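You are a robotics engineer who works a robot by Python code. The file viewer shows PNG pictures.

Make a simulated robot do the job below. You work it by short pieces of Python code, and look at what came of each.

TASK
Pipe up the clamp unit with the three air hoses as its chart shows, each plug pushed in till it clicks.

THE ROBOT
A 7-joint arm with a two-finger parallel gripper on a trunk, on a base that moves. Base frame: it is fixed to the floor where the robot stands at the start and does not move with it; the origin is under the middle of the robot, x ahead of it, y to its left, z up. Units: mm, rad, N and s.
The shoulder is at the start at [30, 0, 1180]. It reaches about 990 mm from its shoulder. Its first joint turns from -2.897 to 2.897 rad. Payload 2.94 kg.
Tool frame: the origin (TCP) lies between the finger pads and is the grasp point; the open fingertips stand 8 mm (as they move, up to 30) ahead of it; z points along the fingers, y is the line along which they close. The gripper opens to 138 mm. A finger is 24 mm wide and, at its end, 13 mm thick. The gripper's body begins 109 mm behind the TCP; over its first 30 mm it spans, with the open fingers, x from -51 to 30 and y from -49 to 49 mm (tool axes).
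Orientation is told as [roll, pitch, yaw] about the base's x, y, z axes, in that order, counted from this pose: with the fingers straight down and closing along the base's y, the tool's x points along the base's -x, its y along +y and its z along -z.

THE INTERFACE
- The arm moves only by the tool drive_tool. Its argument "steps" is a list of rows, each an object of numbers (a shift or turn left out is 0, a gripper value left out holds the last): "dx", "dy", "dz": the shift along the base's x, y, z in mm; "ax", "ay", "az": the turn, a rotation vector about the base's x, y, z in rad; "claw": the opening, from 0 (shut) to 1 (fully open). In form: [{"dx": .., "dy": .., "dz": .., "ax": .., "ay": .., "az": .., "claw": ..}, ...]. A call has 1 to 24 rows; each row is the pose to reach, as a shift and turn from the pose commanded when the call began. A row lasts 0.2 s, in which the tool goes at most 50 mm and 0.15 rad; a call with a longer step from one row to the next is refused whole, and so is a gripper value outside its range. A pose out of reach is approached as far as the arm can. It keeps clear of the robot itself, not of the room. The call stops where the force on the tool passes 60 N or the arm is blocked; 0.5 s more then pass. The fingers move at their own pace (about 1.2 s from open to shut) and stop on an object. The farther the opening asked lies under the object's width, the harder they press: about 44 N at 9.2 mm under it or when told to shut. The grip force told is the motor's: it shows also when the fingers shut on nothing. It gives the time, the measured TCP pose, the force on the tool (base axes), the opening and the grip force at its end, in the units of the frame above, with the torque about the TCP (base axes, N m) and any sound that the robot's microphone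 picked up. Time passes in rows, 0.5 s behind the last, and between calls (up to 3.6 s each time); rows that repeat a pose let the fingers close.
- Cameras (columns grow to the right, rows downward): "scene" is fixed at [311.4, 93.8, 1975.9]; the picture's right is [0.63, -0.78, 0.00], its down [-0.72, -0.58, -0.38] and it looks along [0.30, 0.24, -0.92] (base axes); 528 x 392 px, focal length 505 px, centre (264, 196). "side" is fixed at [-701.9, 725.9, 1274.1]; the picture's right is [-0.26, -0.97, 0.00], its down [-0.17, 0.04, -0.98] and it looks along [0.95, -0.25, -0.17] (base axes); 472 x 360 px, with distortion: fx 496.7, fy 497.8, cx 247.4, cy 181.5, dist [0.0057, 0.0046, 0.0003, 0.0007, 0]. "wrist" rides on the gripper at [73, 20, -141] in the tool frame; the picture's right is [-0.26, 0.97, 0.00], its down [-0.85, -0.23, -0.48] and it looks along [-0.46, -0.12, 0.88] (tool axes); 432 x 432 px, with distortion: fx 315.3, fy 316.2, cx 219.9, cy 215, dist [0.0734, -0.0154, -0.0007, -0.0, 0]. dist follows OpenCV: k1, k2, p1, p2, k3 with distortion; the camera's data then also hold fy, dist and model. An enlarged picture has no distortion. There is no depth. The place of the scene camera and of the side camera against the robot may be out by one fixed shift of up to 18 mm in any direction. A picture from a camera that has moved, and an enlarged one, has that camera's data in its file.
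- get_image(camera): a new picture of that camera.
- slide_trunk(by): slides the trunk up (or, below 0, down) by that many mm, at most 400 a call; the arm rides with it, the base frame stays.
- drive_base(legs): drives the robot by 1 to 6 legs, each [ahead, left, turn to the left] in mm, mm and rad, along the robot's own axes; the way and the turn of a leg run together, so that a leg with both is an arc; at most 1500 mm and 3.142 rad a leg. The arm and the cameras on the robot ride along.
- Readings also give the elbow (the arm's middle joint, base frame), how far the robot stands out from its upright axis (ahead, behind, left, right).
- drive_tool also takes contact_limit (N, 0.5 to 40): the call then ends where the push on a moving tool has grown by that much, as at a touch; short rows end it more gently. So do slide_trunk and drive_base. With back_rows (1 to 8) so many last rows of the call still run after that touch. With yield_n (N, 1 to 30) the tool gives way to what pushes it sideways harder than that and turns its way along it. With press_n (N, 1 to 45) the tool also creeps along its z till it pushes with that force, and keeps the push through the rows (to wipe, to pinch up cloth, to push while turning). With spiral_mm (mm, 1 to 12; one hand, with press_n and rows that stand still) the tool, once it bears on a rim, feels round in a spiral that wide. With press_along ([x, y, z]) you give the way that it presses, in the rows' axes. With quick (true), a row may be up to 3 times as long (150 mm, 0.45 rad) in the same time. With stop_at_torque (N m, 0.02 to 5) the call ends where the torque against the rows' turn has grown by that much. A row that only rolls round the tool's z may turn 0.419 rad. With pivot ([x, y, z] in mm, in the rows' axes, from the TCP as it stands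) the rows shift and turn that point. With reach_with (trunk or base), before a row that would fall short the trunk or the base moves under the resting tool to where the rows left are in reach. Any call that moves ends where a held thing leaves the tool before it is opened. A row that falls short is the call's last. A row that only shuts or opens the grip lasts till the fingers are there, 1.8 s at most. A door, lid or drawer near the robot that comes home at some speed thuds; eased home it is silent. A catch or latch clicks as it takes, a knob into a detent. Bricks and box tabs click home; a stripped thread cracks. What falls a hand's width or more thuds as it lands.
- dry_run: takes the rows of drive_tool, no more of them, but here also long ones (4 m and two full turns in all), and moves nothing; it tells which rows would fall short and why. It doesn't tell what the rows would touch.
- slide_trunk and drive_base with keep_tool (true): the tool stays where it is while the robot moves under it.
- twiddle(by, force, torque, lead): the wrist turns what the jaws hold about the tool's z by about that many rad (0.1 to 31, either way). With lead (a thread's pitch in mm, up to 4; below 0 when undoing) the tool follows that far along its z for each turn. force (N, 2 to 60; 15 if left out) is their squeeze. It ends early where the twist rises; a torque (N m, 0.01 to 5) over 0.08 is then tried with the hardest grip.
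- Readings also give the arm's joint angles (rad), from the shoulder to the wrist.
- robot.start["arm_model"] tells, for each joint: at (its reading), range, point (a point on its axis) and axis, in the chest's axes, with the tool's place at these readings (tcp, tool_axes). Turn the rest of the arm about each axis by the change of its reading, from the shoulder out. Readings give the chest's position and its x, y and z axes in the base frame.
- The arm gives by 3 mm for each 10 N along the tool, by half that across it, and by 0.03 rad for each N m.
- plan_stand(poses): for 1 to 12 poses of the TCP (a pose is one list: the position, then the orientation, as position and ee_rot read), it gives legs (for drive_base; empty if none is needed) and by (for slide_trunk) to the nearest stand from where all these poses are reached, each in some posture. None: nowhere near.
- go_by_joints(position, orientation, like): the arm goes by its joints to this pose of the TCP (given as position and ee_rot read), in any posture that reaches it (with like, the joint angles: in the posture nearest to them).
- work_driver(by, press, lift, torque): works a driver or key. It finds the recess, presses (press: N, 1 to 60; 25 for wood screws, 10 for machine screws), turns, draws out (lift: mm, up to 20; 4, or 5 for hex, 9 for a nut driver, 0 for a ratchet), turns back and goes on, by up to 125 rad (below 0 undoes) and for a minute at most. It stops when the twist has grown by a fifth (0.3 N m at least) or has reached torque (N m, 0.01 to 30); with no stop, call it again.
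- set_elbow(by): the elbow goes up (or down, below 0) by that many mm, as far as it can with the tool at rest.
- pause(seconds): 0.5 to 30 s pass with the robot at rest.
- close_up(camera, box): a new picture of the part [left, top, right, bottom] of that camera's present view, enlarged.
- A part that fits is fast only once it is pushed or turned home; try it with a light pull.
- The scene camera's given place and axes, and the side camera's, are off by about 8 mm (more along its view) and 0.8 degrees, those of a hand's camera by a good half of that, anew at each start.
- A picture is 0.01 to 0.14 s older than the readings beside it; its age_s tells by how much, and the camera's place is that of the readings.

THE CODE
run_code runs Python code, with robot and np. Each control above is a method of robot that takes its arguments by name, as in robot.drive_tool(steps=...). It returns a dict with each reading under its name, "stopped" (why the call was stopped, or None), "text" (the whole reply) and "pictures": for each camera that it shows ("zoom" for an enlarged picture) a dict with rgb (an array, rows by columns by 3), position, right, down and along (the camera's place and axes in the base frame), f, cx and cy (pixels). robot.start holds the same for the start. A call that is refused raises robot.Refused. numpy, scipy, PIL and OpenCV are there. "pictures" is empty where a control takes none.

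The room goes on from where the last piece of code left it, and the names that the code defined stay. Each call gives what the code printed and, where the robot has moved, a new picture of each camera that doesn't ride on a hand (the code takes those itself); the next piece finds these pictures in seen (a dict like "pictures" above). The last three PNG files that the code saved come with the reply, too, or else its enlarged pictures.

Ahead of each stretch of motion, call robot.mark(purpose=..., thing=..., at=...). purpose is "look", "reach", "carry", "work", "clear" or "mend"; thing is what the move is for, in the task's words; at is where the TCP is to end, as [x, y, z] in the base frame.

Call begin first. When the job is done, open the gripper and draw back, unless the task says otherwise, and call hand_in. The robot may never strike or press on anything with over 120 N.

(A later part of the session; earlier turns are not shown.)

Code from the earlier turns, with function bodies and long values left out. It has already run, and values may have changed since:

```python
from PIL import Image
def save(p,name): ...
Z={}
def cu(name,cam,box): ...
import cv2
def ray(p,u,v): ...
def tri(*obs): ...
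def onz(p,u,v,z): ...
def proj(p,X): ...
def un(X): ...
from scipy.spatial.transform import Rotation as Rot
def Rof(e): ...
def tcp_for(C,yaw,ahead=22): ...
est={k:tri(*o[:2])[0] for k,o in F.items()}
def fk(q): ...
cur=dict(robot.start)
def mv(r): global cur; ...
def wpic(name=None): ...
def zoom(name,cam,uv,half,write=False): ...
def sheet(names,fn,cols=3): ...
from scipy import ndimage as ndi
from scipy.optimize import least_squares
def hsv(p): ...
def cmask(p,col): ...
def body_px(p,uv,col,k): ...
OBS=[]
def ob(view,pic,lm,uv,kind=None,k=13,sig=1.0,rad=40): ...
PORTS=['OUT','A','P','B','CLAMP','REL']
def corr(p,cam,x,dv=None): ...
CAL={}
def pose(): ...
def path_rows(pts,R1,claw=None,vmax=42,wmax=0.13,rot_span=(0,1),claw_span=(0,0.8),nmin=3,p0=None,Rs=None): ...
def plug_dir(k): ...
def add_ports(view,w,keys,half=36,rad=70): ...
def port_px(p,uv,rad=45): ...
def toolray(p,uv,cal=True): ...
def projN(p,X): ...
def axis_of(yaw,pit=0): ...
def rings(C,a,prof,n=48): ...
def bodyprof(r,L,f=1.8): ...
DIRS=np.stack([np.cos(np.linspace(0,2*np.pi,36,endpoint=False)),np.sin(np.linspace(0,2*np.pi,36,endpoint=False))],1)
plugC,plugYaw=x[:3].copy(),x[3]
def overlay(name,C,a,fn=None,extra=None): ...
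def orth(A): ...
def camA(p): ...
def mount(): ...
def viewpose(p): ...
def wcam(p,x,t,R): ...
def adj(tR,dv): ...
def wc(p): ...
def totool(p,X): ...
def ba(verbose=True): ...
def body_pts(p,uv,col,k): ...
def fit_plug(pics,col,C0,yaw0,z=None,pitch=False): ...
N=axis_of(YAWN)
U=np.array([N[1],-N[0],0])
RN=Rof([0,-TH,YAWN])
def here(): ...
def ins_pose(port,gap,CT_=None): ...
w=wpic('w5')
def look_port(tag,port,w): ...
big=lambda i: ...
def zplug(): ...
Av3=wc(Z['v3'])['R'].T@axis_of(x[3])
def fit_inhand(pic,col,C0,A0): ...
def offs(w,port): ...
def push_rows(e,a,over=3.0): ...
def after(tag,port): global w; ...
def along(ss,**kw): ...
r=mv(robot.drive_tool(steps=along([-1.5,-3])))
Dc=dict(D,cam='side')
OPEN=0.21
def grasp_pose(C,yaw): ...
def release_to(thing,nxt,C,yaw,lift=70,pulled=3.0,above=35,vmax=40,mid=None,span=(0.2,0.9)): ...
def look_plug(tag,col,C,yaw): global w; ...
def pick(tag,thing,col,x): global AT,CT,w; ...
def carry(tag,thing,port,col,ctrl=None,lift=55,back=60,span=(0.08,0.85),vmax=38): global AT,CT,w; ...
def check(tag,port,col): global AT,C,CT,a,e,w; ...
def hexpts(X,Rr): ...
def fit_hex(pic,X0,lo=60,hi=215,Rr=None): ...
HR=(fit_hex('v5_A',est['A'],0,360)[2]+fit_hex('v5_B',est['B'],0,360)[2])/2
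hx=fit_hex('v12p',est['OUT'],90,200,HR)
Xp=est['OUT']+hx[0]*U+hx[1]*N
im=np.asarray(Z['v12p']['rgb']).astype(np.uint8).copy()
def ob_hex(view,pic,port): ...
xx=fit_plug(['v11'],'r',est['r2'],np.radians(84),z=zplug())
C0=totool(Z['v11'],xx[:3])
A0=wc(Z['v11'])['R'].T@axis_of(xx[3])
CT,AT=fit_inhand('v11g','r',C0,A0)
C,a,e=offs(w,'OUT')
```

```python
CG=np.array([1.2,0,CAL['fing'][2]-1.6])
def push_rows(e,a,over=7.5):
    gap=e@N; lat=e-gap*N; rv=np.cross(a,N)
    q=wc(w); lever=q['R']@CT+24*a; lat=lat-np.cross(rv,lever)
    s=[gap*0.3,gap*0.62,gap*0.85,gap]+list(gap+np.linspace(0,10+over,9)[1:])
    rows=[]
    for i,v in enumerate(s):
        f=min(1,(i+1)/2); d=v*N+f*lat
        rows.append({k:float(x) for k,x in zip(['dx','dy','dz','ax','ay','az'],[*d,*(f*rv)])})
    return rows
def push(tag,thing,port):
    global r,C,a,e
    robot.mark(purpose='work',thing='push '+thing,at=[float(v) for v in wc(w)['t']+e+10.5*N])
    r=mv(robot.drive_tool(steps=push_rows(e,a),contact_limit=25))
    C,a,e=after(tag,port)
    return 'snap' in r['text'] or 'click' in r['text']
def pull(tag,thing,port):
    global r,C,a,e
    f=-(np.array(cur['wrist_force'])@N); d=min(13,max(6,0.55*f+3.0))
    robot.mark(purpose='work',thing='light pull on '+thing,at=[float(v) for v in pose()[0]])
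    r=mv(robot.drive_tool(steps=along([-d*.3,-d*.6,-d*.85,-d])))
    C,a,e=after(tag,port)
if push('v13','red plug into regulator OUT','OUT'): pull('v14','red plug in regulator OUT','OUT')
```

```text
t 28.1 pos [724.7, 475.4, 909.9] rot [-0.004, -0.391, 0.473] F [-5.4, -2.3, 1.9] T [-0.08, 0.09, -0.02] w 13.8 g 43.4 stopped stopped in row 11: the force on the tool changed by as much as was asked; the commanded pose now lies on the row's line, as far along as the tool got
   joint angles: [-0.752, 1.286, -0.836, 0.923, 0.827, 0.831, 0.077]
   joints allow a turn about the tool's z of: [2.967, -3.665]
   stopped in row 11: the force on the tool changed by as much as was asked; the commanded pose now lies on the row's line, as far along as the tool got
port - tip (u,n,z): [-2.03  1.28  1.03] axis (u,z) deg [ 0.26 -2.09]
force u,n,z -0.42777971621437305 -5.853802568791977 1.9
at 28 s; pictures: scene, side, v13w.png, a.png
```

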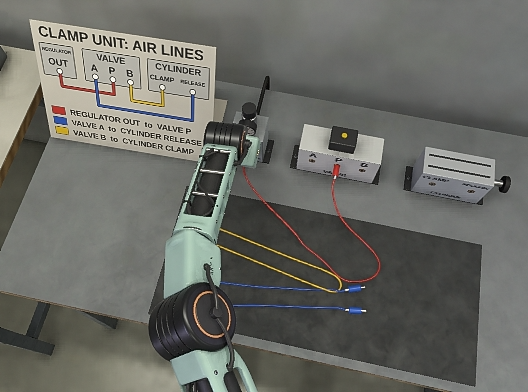

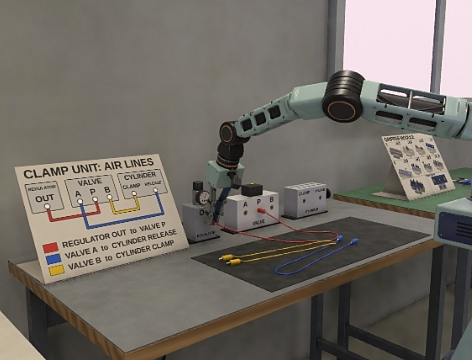

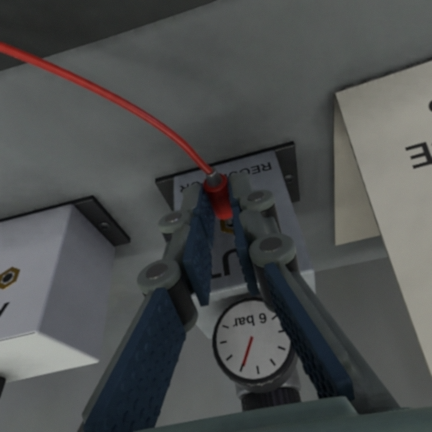

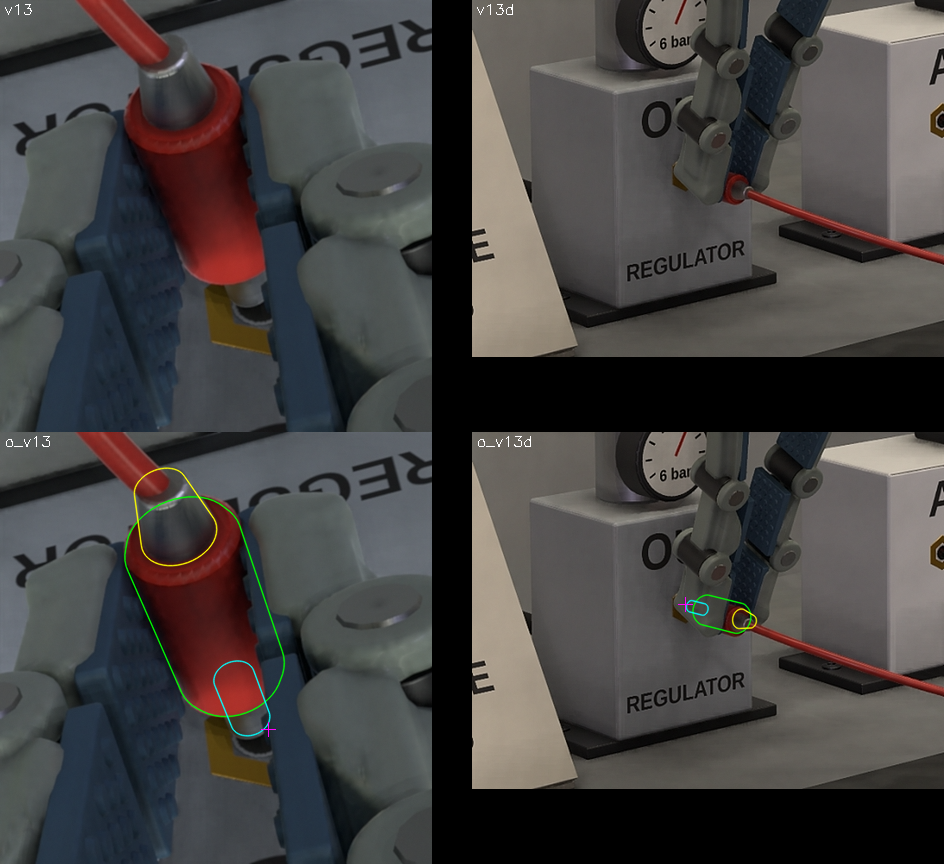

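```python
print(r['text'])
zoom('v13p','wrist',proj(wc(w),C+24*a),22)
CT,AT=fit_inhand('v13','r',CT,AT); C,a,e=offs(w,'OUT')
hx=fit_hex('v13p',est['OUT'],90,170,HR); Xp=est['OUT']+hx[0]*U+hx[1]*N
q=wc(Z['v13p']); tip=C+24*a
for gap in (-1,0,1):
    d=Xp-q['position']; X=q['position']+d*((tip+gap*N-q['position'])@N)/(d@N); ee=X-tip; print('gap',gap,'u,z',ee@U,ee[2])
o=overlay('v13p',C,a,extra=[Xp,tip]); im=Z[o]['rgb']; cv2.polylines(im,[(projN(q,hexpts(Xp,HR))*16).astype(np.int32)],True,(0,255,0),1,cv2.LINE_AA,4)
Image.fromarray(cv2.resize(np.hstack([np.asarray(Z['v13p']['rgb']).astype(np.uint8),im]),None,fx=1.5,fy=1.5,interpolation=cv2.INTER_CUBIC)).save('a.png')
```

```text
time_s: 28.1
position: [724.7, 475.4, 909.9]
ee_rot: [-0.004, -0.391, 0.473]
wrist_force: [-5.4, -2.3, 1.9]
wrist_torque: [-0.08, 0.09, -0.02]
width: 13.8
finger_force: 43.4
joint angles: [-0.752, 1.286, -0.836, 0.923, 0.827, 0.831, 0.077]
elbow: [356.6, 239.1, 1257.5]
joints allow a turn about the tool's z of: [2.967, -3.665]
trunk travel left (down, up): [-401.0, 53.0]
robot x, y, heading: [182.3, -99.0, 0.461]
stands out: [763.0, 283.0, 319.0, 283.0]
chest position: [181.9, -97.1, 1180.6]
chest axes: [[0.8955, 0.445, 0.001], [-0.445, 0.8955, 0.0002], [-0.0008, -0.0006, 1.0]]
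stopped in row 11: the force on the tool changed by as much as was asked; the commanded pose now lies on the row's line, as far along as the tool got
inhand [ 0.7   0.05 28.18] shift [0.18 0.05] rms 0.38
port - tip (u,n,z): [-1.89  1.1   1.04] axis (u,z) deg [ 0.26 -2.09]
v13p hex shift u,n [1.11 0.86 9.  ] rms 0.03
gap -1 u,z -1.1653772101994246 3.373950156198134
gap 0 u,z -1.0387798263335286 2.5866182405197833
gap 1 u,z -0.9121824424676832 1.7992863248414324
at 28 s; pictures: a.png
```

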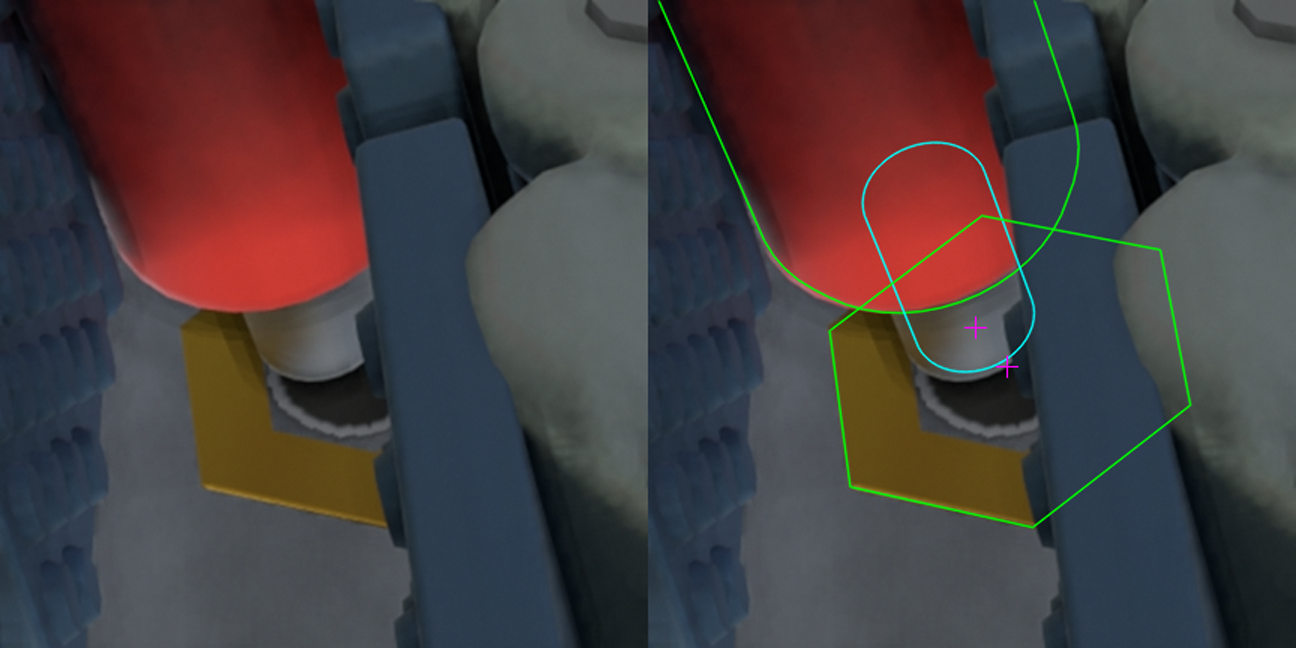

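```python
def row(d,**kw): return dict(dx=float(d[0]),dy=float(d[1]),dz=float(d[2]),**kw)
Zh=np.array([0,0,1.])
robot.mark(purpose='mend',thing='line red plug up with regulator OUT',at=[float(v) for v in pose()[0]-3*N-U+1.8*Zh])
mv(robot.drive_tool(steps=[row(-4*N),row(-5.5*N-1.0*U+1.8*Zh)]))
def fine(tag,port,col,lo=90,hi=170):
    global w,CT,AT,C,a,e
    w=wpic(tag+'w'); w['cam']='wrist'; zoom(tag,'wrist',(222,205),45); C,a,e=offs(w,port)
    zoom(tag+'p','wrist',proj(wc(w),C+26*a),24); zoom(tag+'d','side',proj(wc(Dc),C+10*a),30)
    hx=fit_hex(tag+'p',est[port],lo,hi,HR); Xp=est[port]+hx[0]*U+(hx[1]+.25)*N
    q=wc(Z[tag+'p']); tip=C+24*a; g0=e@N
    for gap in (g0-1,g0,g0+1):
        d=Xp-q['position']; X=q['position']+d*((tip+gap*N-q['position'])@N)/(d@N); ee=X-tip; print('gap %.1f u %.2f z %.2f'%(gap,ee@U,ee[2]))
    o=overlay(tag+'p',C,a,extra=[Xp,tip]); cv2.polylines(Z[o]['rgb'],[(projN(q,hexpts(Xp,HR))*16).astype(np.int32)],True,(0,255,0),1,cv2.LINE_AA,4)
    sheet([tag+'p',o,tag+'d',overlay(tag+'d',C,a,extra=[est[port]])],'a.png',2)
fine('v14','OUT','r')
```

```text
t 28.7 pos [721.9, 474.9, 909.3] rot [-0.005, -0.397, 0.472] F [-0.7, -0.3, -0.3] T [-0.04, -0.01, 0.02] w 13.8 g 43.6 stopped None
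   joint angles: [-0.77, 1.269, -0.833, 0.965, 0.827, 0.808, 0.065]
   joints allow a turn about the tool's z of: [2.967, -3.665]
port - tip (u,n,z): [-0.88  4.67  0.68] axis (u,z) deg [ 0.24 -1.81]
v14p hex shift u,n [1.16 1.32 9.  ] rms 0.02
gap 3.7 u -0.05 z 2.63
gap 4.7 u 0.08 z 1.87
gap 5.7 u 0.21 z 1.11
at 29 s; pictures: scene, side, v14w.png, a.png
```

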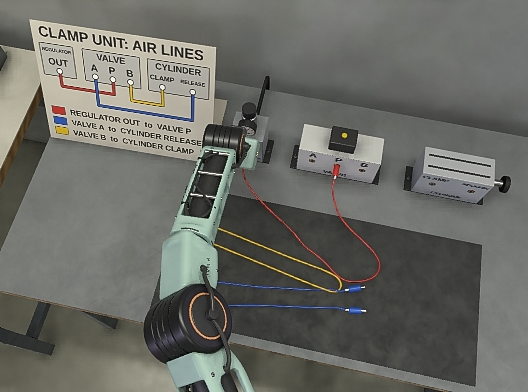

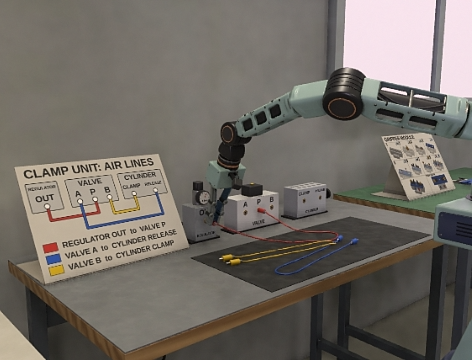

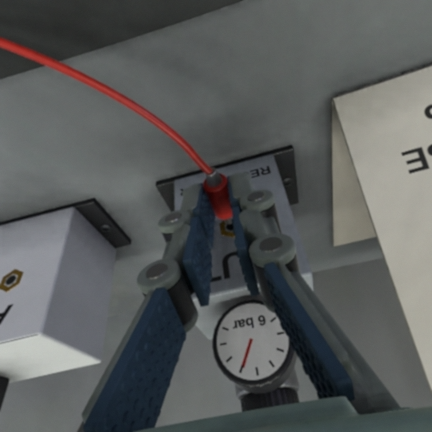

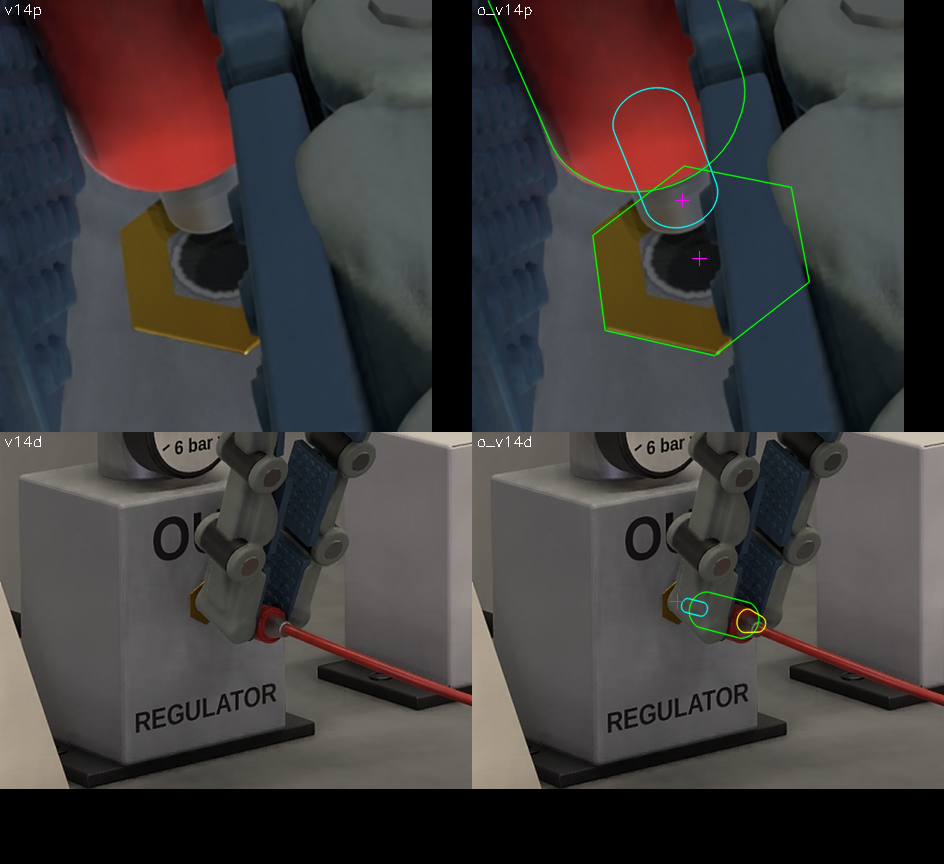

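```python
def side_dz(pic,col,C,a):
    """true minus modelled height of the plug's rear, from its lowest outline in the side picture"""
    p=Z[pic]; q=wc(p); M=projN(q,rings(C,a,bodyprof(7,28))); sc=q['f']/((C-q['position'])@q['along'])
    b=M[np.argmax(M[:,1])]; im=np.asarray(p['rgb']).astype(float)
    s={'r':im[...,0]-(im[...,1]+im[...,2])/2,'b':im[...,2]-(im[...,0]+im[...,1])/2,'y':(im[...,0]+im[...,1])/2-im[...,2]}[col]
    x0=int(round(b[0])); y0=int(round(b[1])); prof=s[y0-9:y0+10,x0-2:x0+3].mean(1)
    g=-np.gradient(ndi.gaussian_filter1d(prof,.7)); i=np.argmax(g[2:-2])+2; sub=(g[i-1]-g[i+1])/(2*(g[i-1]-2*g[i]+g[i+1]))
    return -(y0-9+i+sub-b[1])/sc
def plugat(pic,CT_,AT_): q=wc(Z[pic]); return q['t']+q['R']@CT_,q['R']@AT_
xx=fit_plug(['v3'],'r',est['r1'],plugYaw,z=zplug()); CT1,AT1=fit_inhand('v5b','r',totool(Z['v3'],xx[:3]),Av3)
for pic,port,(c_,a_) in [('v5','P',(CT1,AT1)),('v6','P',(CT1,AT1)),('v7','P',(CT1,AT1)),('v8','P',(CT1,AT1)),('v9','P',(CT1,AT1)),('v12','OUT',(CT,AT)),('v13','OUT',(CT,AT)),('v14','OUT',(CT,AT))]:
    C_,a2=plugat(pic,c_,a_); dz=side_dz(pic+'d','r',C_,a2); ee=est[port]-(C_+24*a2)
    print(pic,'model e_z %.2f side dz %.2f -> e_z %.2f'%(ee[2],dz,ee[2]-dz),'n %.1f u %.1f'%(ee@N,ee@U))
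for o in OBS:
    if o['view']=='side' and o['lm'] in PORTS: print(o['lm'],projN(wc(Z[o['pic']]),est[o['lm']])[0]-o['uv'])
```

```text
plug [741.44 191.44 828.18] yaw 83.7 pitch 0.0 rms 0.05
inhand [ 0.39  0.14 27.44] shift [0.71 0.14] rms 0.10
v5 model e_z -1.47 side dz -0.28 -> e_z -1.19 n 12.7 u 0.5
v6 model e_z -1.49 side dz -1.89 -> e_z 0.40 n -9.1 u -0.3
v7 model e_z -0.07 side dz -0.62 -> e_z 0.56 n -9.8 u -0.2
v8 model e_z -0.14 side dz -0.60 -> e_z 0.46 n -9.6 u -0.8
v9 model e_z -0.29 side dz -0.65 -> e_z 0.37 n -9.8 u -0.1
v12 model e_z -0.88 side dz -0.44 -> e_z -0.44 n 12.6 u 0.9
v13 model e_z 1.04 side dz -1.50 -> e_z 2.54 n 1.1 u -1.9
v14 model e_z 0.68 side dz -1.90 -> e_z 2.57 n 4.7 u -0.9
OUT [-0.02 -0.24]
A [ 0.12 -0.2 ]
P [0.38 0.27]
B [ 0.16 -0.04]
CLAMP [0.03 0.31]
REL [-0.23  0.1 ]
at 29 s; pictures: none, as the robot has not moved
```

```python
def corr_rows(lat,a,ss,nl=2):
    rv=np.cross(a,N); q=wc(w); lever=q['R']@CT+24*a; lat=lat-np.cross(rv,lever); rows=[]
    for i,v in enumerate(ss):
        f=min(1,(i+1)/nl); d=v*N+f*lat
        rows.append({k:float(x) for k,x in zip(['dx','dy','dz','ax','ay','az'],[*d,*(f*rv)])})
    return rows
robot.mark(purpose='mend',thing='line red plug up with regulator OUT',at=[float(v) for v in pose()[0]+2*N+2*Zh])
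mv(robot.drive_tool(steps=corr_rows(2.1*Zh,a,[0.5,1.2,2.0])))
fine('v15','OUT','r'); print('side e_z',e[2]-side_dz('v15d','r',C,a)-0.45)
```

```text
t 29.6 pos [721.9, 475.1, 910.2] rot [-0.007, -0.428, 0.475] F [0.4, -0.2, 0.1] T [-0.02, 0.0, -0.02] w 13.8 g 44.2 stopped None
   joint angles: [-0.789, 1.257, -0.833, 1.009, 0.833, 0.757, 0.052]
   joints allow a turn about the tool's z of: [2.967, -3.84]
port - tip (u,n,z): [-0.65  2.58 -1.35] axis (u,z) deg [ 0.19 -0.03]
v15p hex shift u,n [0.48 1.31 9.  ] rms 0.02
gap 1.6 u -0.50 z 0.53
gap 2.6 u -0.37 z -0.20
gap 3.6 u -0.24 z -0.94
side e_z -0.5895530174784687
at 30 s; pictures: scene, side, v15w.png, a.png
```

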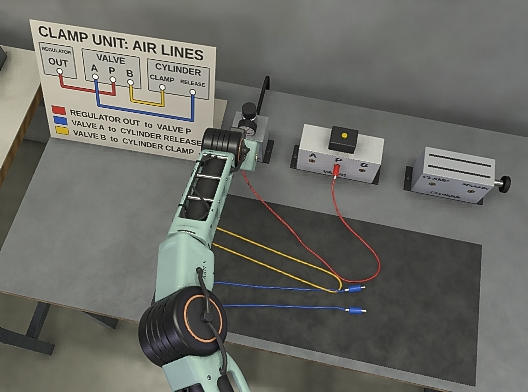

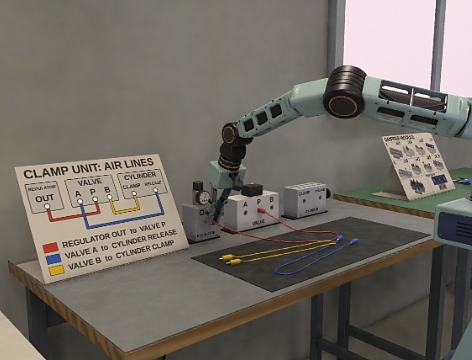

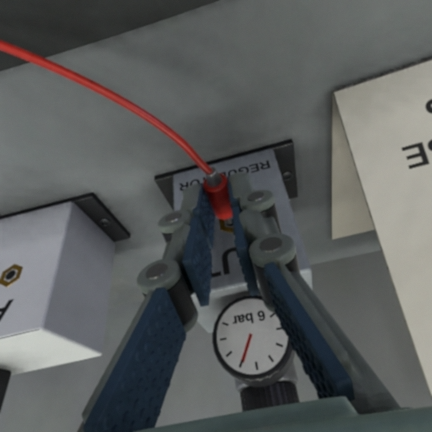

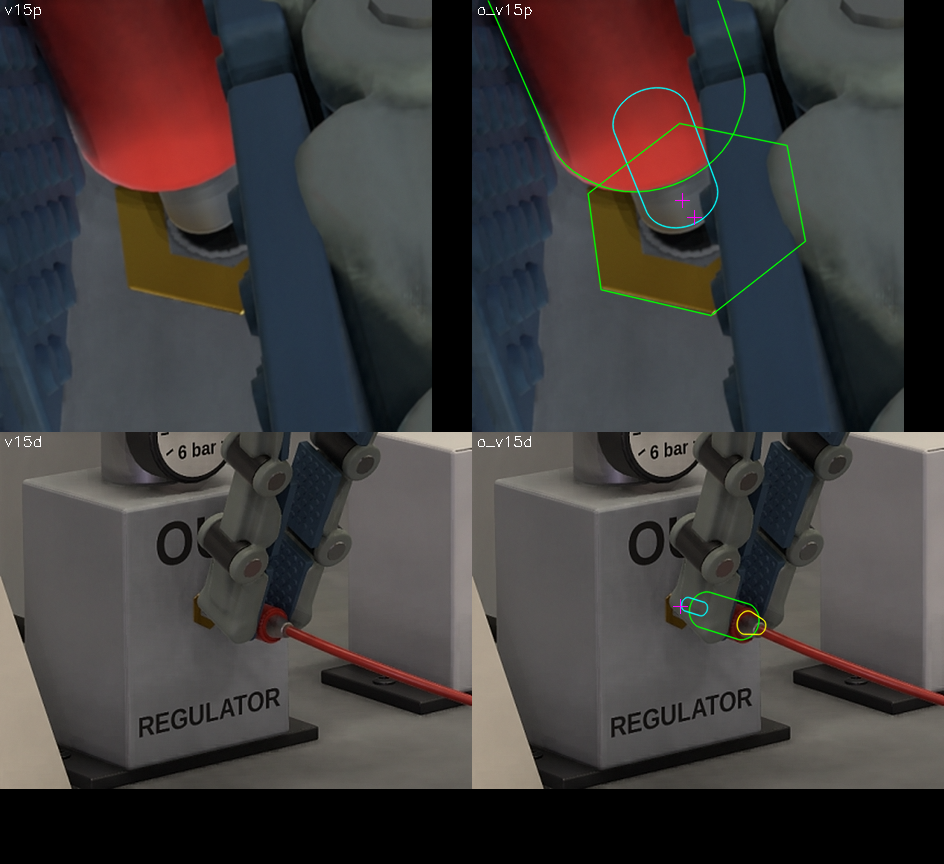

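```python
robot.mark(purpose='work',thing='push red plug into regulator OUT',at=[float(v) for v in pose()[0]+12.5*N])
r=mv(robot.drive_tool(steps=corr_rows(-0.8*U+0.1*Zh,a,[1.2,2.6,4.2,6,8]),contact_limit=5))
w=wpic(); w['cam']='wrist'; C,a,e=offs(w,'OUT')
def home(tag,thing,port):
    global r,C,a,e
    d=9.8+e@N+7.5
    r=mv(robot.drive_tool(steps=along(np.linspace(0,d,7)[1:]),contact_limit=25)); C,a,e=after(tag,port)
    return 'snap' in r['text'] or 'click' in r['text']
if e@N<-2 and not r['stopped']:
    ok=home('v16','red plug into regulator OUT','OUT')
else: fine('v16','OUT','r')
```

```text
t 31.4 pos [727.9, 478.9, 909.9] rot [-0.006, -0.429, 0.483] F [0.5, 0.8, -1.1] T [0.05, 0.02, -0.01] w 13.8 g 44.1 stopped stopped in row 5: the force on the tool changed by as much as was asked; the commanded pose now lies on the row's line, as far along as the tool got
   joint angles: [-0.77, 1.271, -0.829, 0.967, 0.827, 0.771, 0.056]
   joints allow a turn about the tool's z of: [2.967, -3.84]
   stopped in row 5: the force on the tool changed by as much as was asked; the commanded pose now lies on the row's line, as far along as the tool got
port - tip (u,n,z): [ 0.28 -4.03 -0.39] axis (u,z) deg [-0.33  0.03]
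port - tip (u,n,z): [ 0.28 -4.03 -0.39] axis (u,z) deg [-0.33  0.03]
v16p hex shift u,n [0.11 0.44 9.  ] rms 0.02
gap -5.0 u 0.18 z 0.90
gap -4.0 u 0.30 z 0.14
gap -3.0 u 0.43 z -0.62
at 31 s; pictures: scene, side, v16w.png, a.png
```

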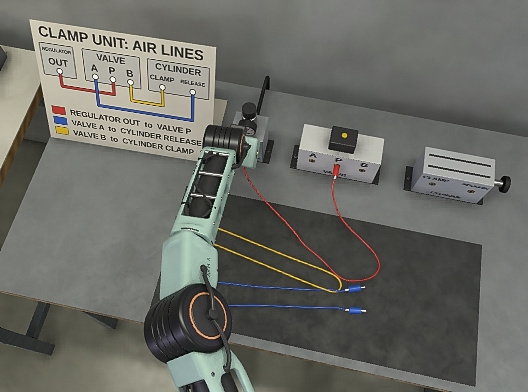

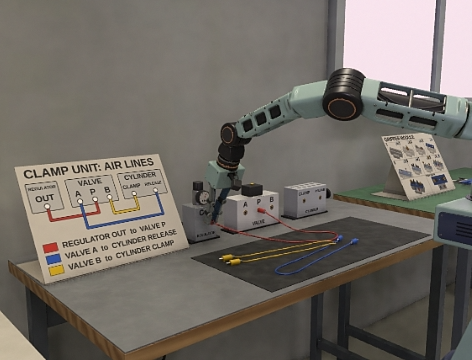

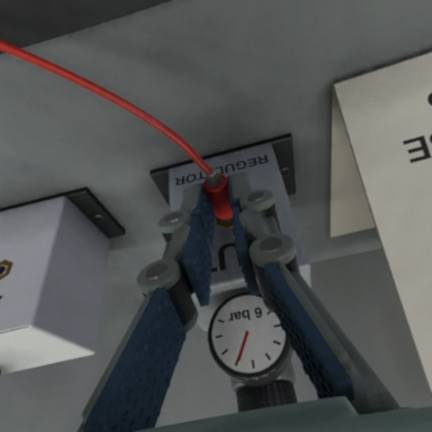

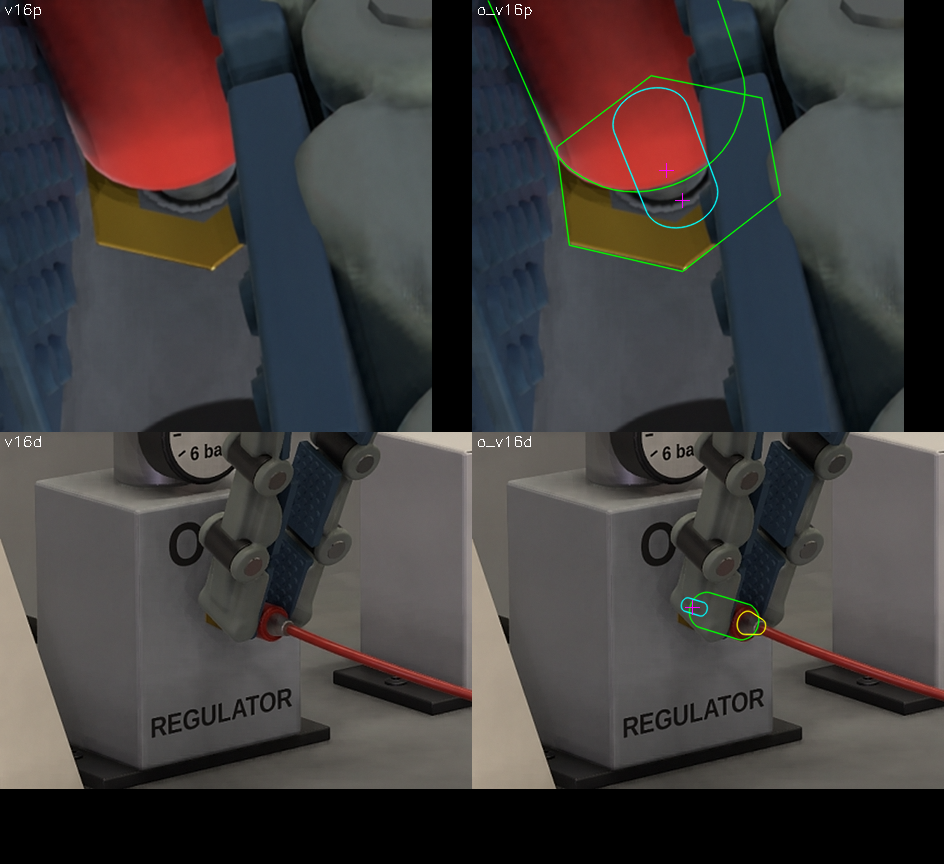

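```python
if home('v17','red plug into regulator OUT','OUT'): pull('v18','red plug in regulator OUT','OUT')
```

```text
t 32.9 pos [734.4, 480.7, 911.7] rot [-0.008, -0.412, 0.483] F [-10.7, -7.1, 1.5] T [-0.13, 0.19, -0.06] w 13.8 g 43.3 stopped None
   joint angles: [-0.733, 1.306, -0.836, 0.874, 0.812, 0.827, 0.093]
   joints allow a turn about the tool's z of: [2.967, -3.665]
   heard: snap
port - tip (u,n,z): [  0.15 -10.32  -1.79] axis (u,z) deg [-0.21 -0.86]
force u,n,z 1.4127708127972916 -12.76338821122777 1.5
t 34.1 pos [734.2, 480.5, 910.5] rot [-0.006, -0.434, 0.485] F [4.1, 3.5, -1.0] T [0.09, -0.14, 0.07] w 13.8 g 44.1 stopped None
   joint angles: [-0.756, 1.279, -0.826, 0.942, 0.82, 0.771, 0.063]
   joints allow a turn about the tool's z of: [2.967, -3.665]
port - tip (u,n,z): [ -0.58 -10.11  -1.11] axis (u,z) deg [-0.36  0.39]
force u,n,z -1.234276943220555 5.247528983000867 -1.0
at 34 s; pictures: scene, side, v17w.png, v18w.png, a.png
```

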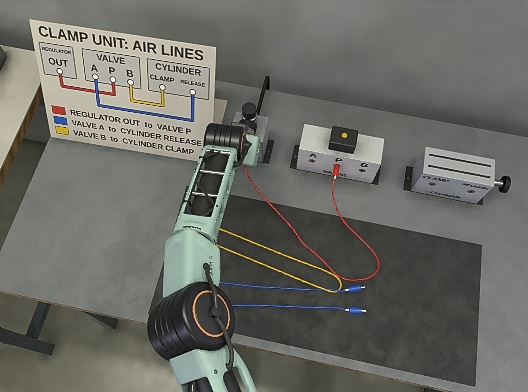

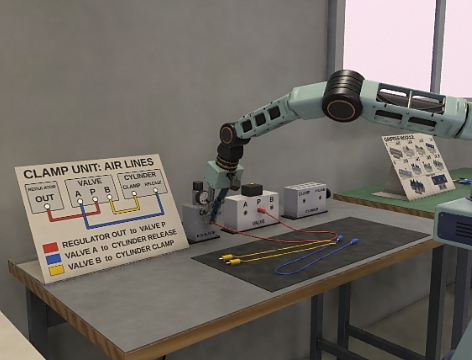

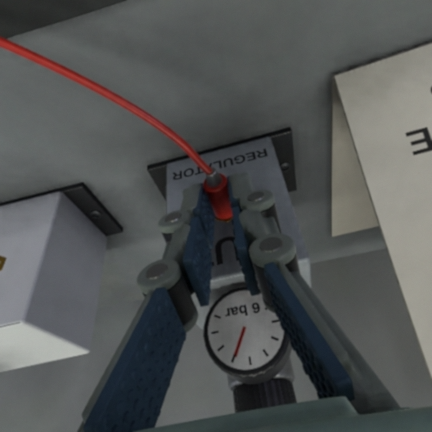

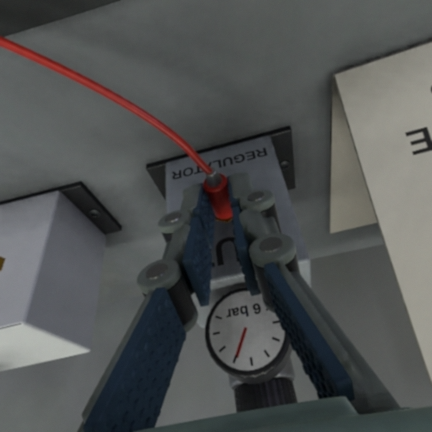

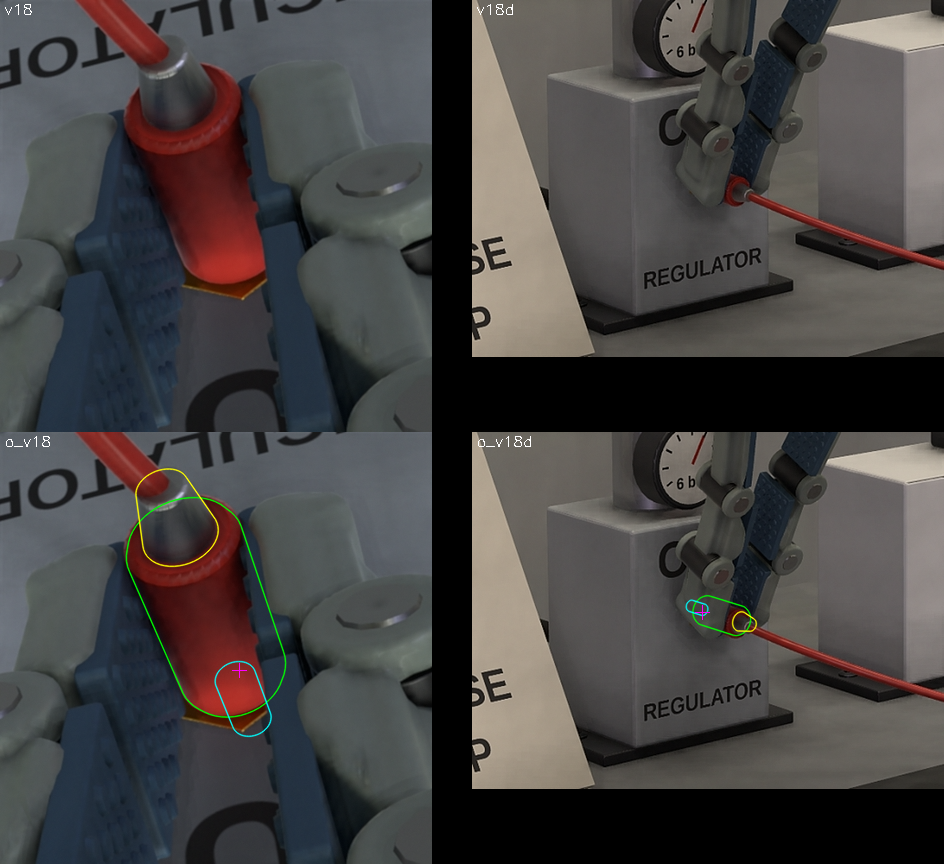

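```python
zoom('sx','scene',(348,285),44,True); zoom('dx','side',(335,242),36,True); zoom('sall','scene',(300,245),130,True)
for k in ['b1','b2']: fit_plug(['sx'],'b',est[k],np.radians(-53),z=zplug()); print(est[k])
```

```text
plug [658.83  94.16 828.18] yaw 678.3 pitch -0.0 rms 0.02
[653.96  89.11 828.18]
plug [619.82  64.68 828.18] yaw -53.7 pitch 0.0 rms 0.04
[620.29  64.38 828.13]
at 34 s; pictures: sx.png, dx.png, sall.png
```

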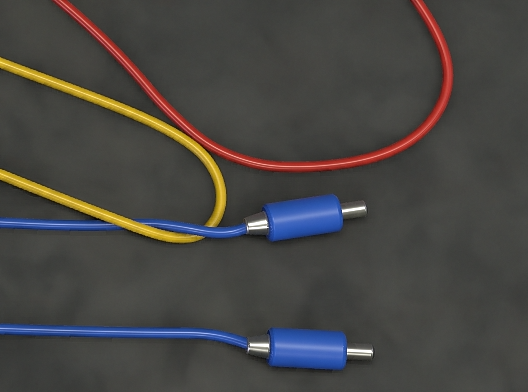

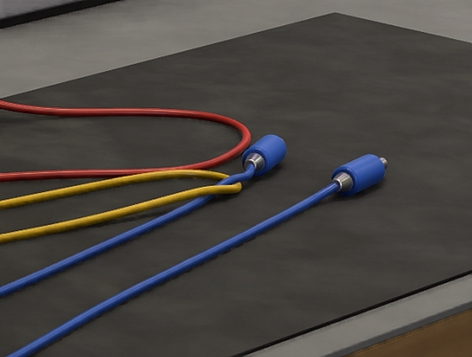

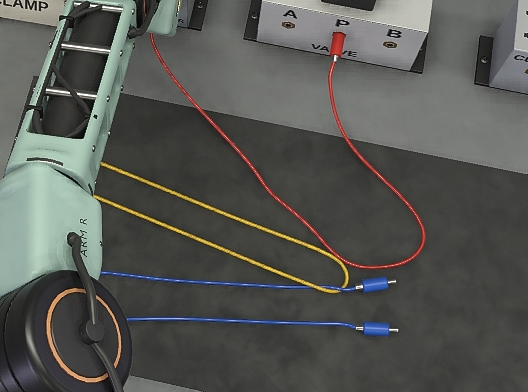

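```python
def release_to(thing,nxt,C,yaw,lift=70,above=35,vmax=40,mid=None,span=(0.2,0.9),claw=None):
    t0,Rs=here()
    robot.mark(purpose='clear',thing=thing,at=[float(v) for v in t0])
    mv(robot.drive_tool(steps=[dict(claw=OPEN)]))
    t0,Rs=here(); t0=t0-3.0*N; G,RG=grasp_pose(C,yaw); goal=G+[0,0,above]
    rows=path_rows([t0+[0,0,lift]-15*N]+(mid or [])+[goal+[0,0,lift],goal],RG,vmax=vmax,rot_span=span,p0=t0,Rs=Rs,claw=claw,claw_span=(0.4,0.8))
    d=robot.dry_run(steps=rows)['text']; print(len(rows),d)
    if 'every row' not in d: return
    robot.mark(purpose='reach',thing=nxt,at=[float(v) for v in goal])
    mv(robot.drive_tool(steps=rows)); print('miss',pose()[0]-goal)
Cb=np.array([658.83,94.16,zplug()]); yb=np.radians(-41.7)
release_to('red plug in regulator OUT','blue air hose, first plug',Cb,yb,lift=85,above=28,claw=20.5/138)
x=look_plug('v19','b',Cb,yb)
```

```text
t 35.6 pos [734.4, 480.4, 910.4] rot [-0.005, -0.434, 0.482] F [-0.5, -1.4, -0.4] T [0.01, -0.02, 0.01] w 28.3 g 0.2 stopped None
   mean force: [-0.31, 0.23, -0.06]
   joint angles: [-0.754, 1.283, -0.824, 0.937, 0.819, 0.773, 0.065]
   joints allow a turn about the tool's z of: [2.967, -3.665]
18 every row is in reach
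t 39.6 pos [650.2, 102.4, 881.9] rot [-0.002, -0.425, -0.724] F [0.2, 0.0, 0.1] T [-0.01, 0.02, -0.01] w 20.9 g 0.0 stopped None
   joint angles: [-0.99, 1.129, -1.073, 1.984, 1.014, 0.593, 0.599]
   joints allow a turn about the tool's z of: [2.618, -5.236]
miss [-0.68  1.16  0.06]
plug [661.19  93.73 828.18] yaw -41.4 pitch 0.0 rms 0.09
plug [659.22  95.96 830.87] yaw -41.4 pitch 0.0 rms 0.07
at 40 s; pictures: scene, side, v19w.png, a.png
```

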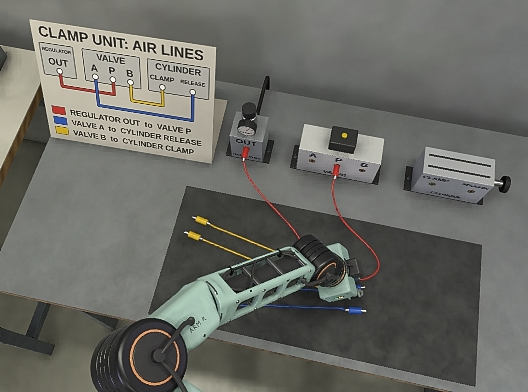

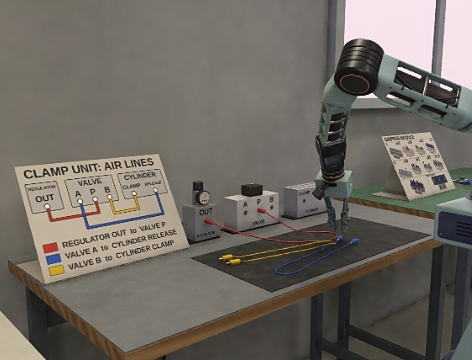

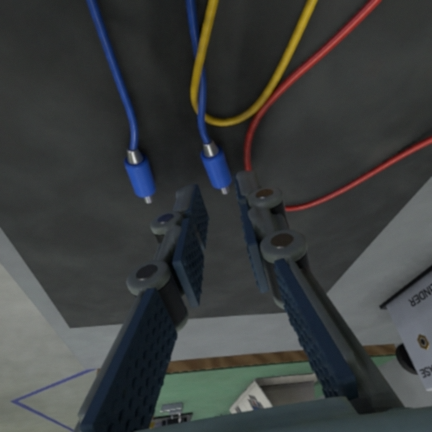

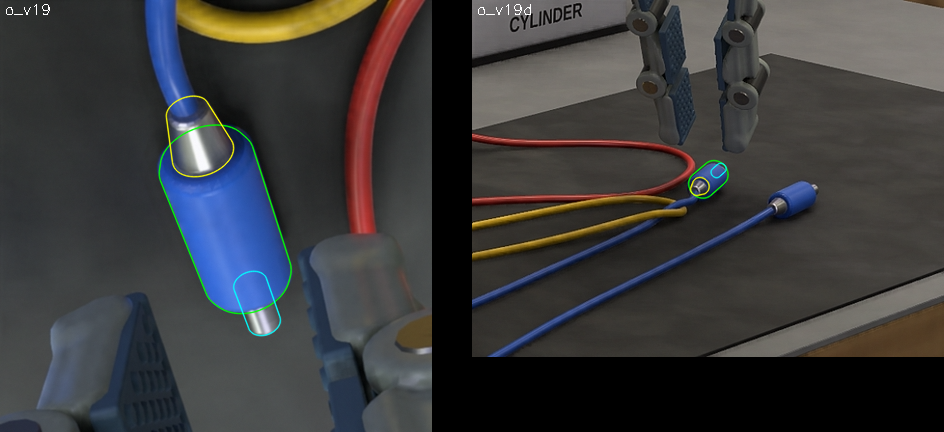

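```python
q=wc(Z['v19']); ax=axis_of(x[3]); lf=np.array([-ax[1],ax[0],0])
for uv in [(372,40),(353,90),(345,150),(346,190),(351,232)]:
    X=onz(q,*uv,zplug()-5)-x[:3]; print(uv,'along %.1f left %.1f'%(X@ax,X@lf))
for uv in [(250,45)]:
    X=onz(q,*uv,zplug()-5)-x[:3]; print('yellow along %.1f left %.1f'%(X@ax,X@lf))
for uv in [(312,245),(345,236),(385,237),(403,255)]:
    o,d=ray(q,*uv); o=q['R'].T@(o-q['t']); d=q['R'].T@d; print(uv,o+d*(10.5-o[0])/d[0])
```

```text
(372, 40) along -21.2 left 26.7
(353, 90) along -13.7 left 22.7
(345, 150) along -3.2 left 19.5
(346, 190) along 4.6 left 18.2
(351, 232) along 13.6 left 17.3
yellow along -25.9 left 10.5
(312, 245) [10.5  12.35 34.29]
(345, 236) [10.5  16.96 34.42]
(385, 237) [10.5  22.08 30.31]
(403, 255) [10.5  23.66 22.68]
at 40 s; pictures: none, as the robot has not moved
```

```python
def pick(tag,thing,col,x,side=0.0):
    global w,CT,AT
    q=wc(w); G,RG=grasp_pose(x[:3],x[3]); G=G+side*RG[:,1]
    rows=path_rows([G+[0,0,12],G],RG,vmax=12,nmin=4,p0=q['t'],Rs=q['R'])
    robot.mark(purpose='reach',thing=thing,at=[float(v) for v in G])
    mv(robot.drive_tool(steps=rows))
    w=wpic(tag+'w'); w['cam']='wrist'; zoom(tag,'wrist',(222,205),50,True)
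    xx=fit_plug([tag],col,x[:3],x[3],z=zplug()); fit_plug([tag],col,x[:3],x[3])
    C0=totool(w,x[:3]*[0,0,1]+xx[:3]*[1,1,0]); A0=wc(w)['R'].T@axis_of(xx[3]); print('plug in tool',C0,A0,'TCP z',wc(w)['t'][2])
    if abs(C0[1])>3.5 or abs(C0[2]-CG[2])>2.5 or abs(C0[0]-CG[0])>2.5: print('not shut'); return
    shut(tag,col,C0,A0)
def shut(tag,col,C0,A0):
    global w,CT,AT
    mv(robot.drive_tool(steps=[dict(claw=0.0)]))
    w=wpic(tag+'gw'); w['cam']='wrist'; zoom(tag+'g','wrist',(222,205),45)
    CT,AT=fit_inhand(tag+'g',col,C0,A0); q=wc(w); C=q['t']+q['R']@CT; a=q['R']@AT
    zoom(tag+'d','side',proj(wc(Dc),C),40)
    sheet([tag,overlay(tag+'g',C,a),overlay(tag+'d',C,a)],'a.png')
pick('v20','blue air hose, first plug','b',x,side=-1.5)
```

```text
t 40.8 pos [650.4, 100.2, 853.3] rot [0.002, -0.443, -0.727] F [0.3, -0.4, 0.1] T [0.0, 0.0, 0.0] w 20.9 g 0.1 stopped None
   joint angles: [-0.965, 1.169, -1.011, 1.981, 1.059, 0.524, 0.593]
   joints allow a turn about the tool's z of: [2.618, -5.411]
plug [665.21  92.05 828.18] yaw -25.7 pitch -0.0 rms 0.59
plug [659.95  97.7  833.6 ] yaw -27.6 pitch -0.0 rms 0.58
plug in tool [-3.34  3.78 29.91] [-0.87  0.27  0.41] TCP z 853.76886880131
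not shut
at 41 s; pictures: scene, side, v20w.png, v20.png
```

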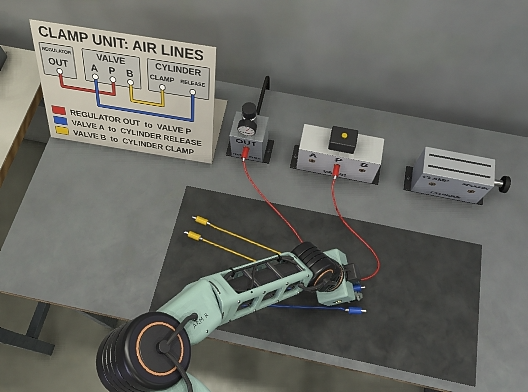

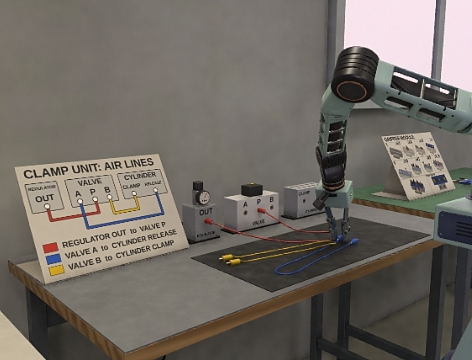

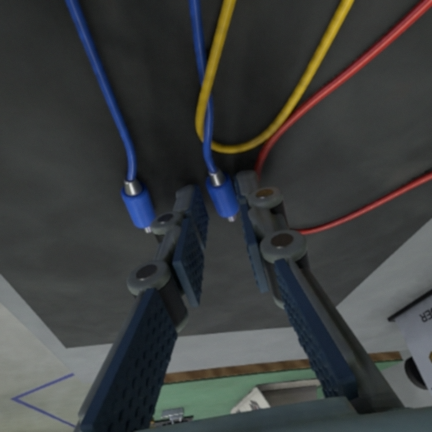

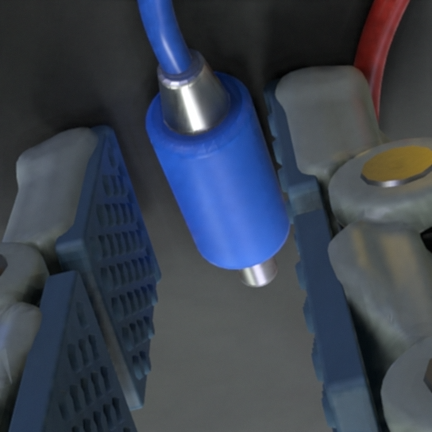

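```python
h_=hsv(Z['v20'])
for uv in [(200,200),(235,180),(275,200),(160,130),(215,255),(280,140),(300,210),(130,220),(110,170)]: print(uv,h_[uv[1],uv[0]])
_cm=cmask
def cmask(p,col):
    if col=='b' and p.get('cam')=='wrist':
        h=hsv(p); return (h[...,0]>=110)&(h[...,0]<125)&(h[...,1]>105)&(h[...,2]>60)
    return _cm(p,col)
xx=fit_plug(['v20'],'b',x[:3],x[3],z=zplug()); fit_plug(['v20'],'b',x[:3],x[3])
C0=totool(w,xx[:3]); A0=wc(w)['R'].T@axis_of(xx[3]); print(C0,A0)
Image.fromarray((cmask(Z['v20'],'b')*255).astype(np.uint8)).save('b.png')
if abs(C0[1])<3.5 and abs(C0[2]-CG[2])<2.5 and abs(C0[0]-CG[0])<2.5: shut('v20','b',C0,A0)
```

```text
(200, 200) [111. 168. 213.]
(235, 180) [111. 176. 194.]
(275, 200) [111. 190. 138.]
(160, 130) [112. 200. 139.]
(215, 255) [111. 174. 214.]
(280, 140) [108. 118.  82.]
(300, 210) [104.  69.  92.]
(130, 220) [109. 139.  66.]
(110, 170) [111. 156.  85.]
plug [659.72  94.39 828.18] yaw -41.3 pitch 0.0 rms 0.06
plug [658.56  95.68 829.42] yaw -41.3 pitch 0.0 rms 0.05
[ 1.78  1.89 27.48] [-0.9   0.    0.43]
t 41.5 pos [650.4, 100.3, 853.2] rot [0.003, -0.443, -0.727] F [0.3, 0.4, 0.2] T [0.0, -0.01, -0.01] w 13.9 g 43.4 stopped None
   mean force: [0.16, -0.21, 0.22]
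   joint angles: [-0.965, 1.169, -1.011, 1.981, 1.061, 0.524, 0.593]
   joints allow a turn about the tool's z of: [2.618, -5.411]
inhand [ 1.77 -0.65 27.48] shift [ 0.01 -0.65] rms 0.19
at 42 s; pictures: scene, side, b.png, v20gw.png, a.png
```

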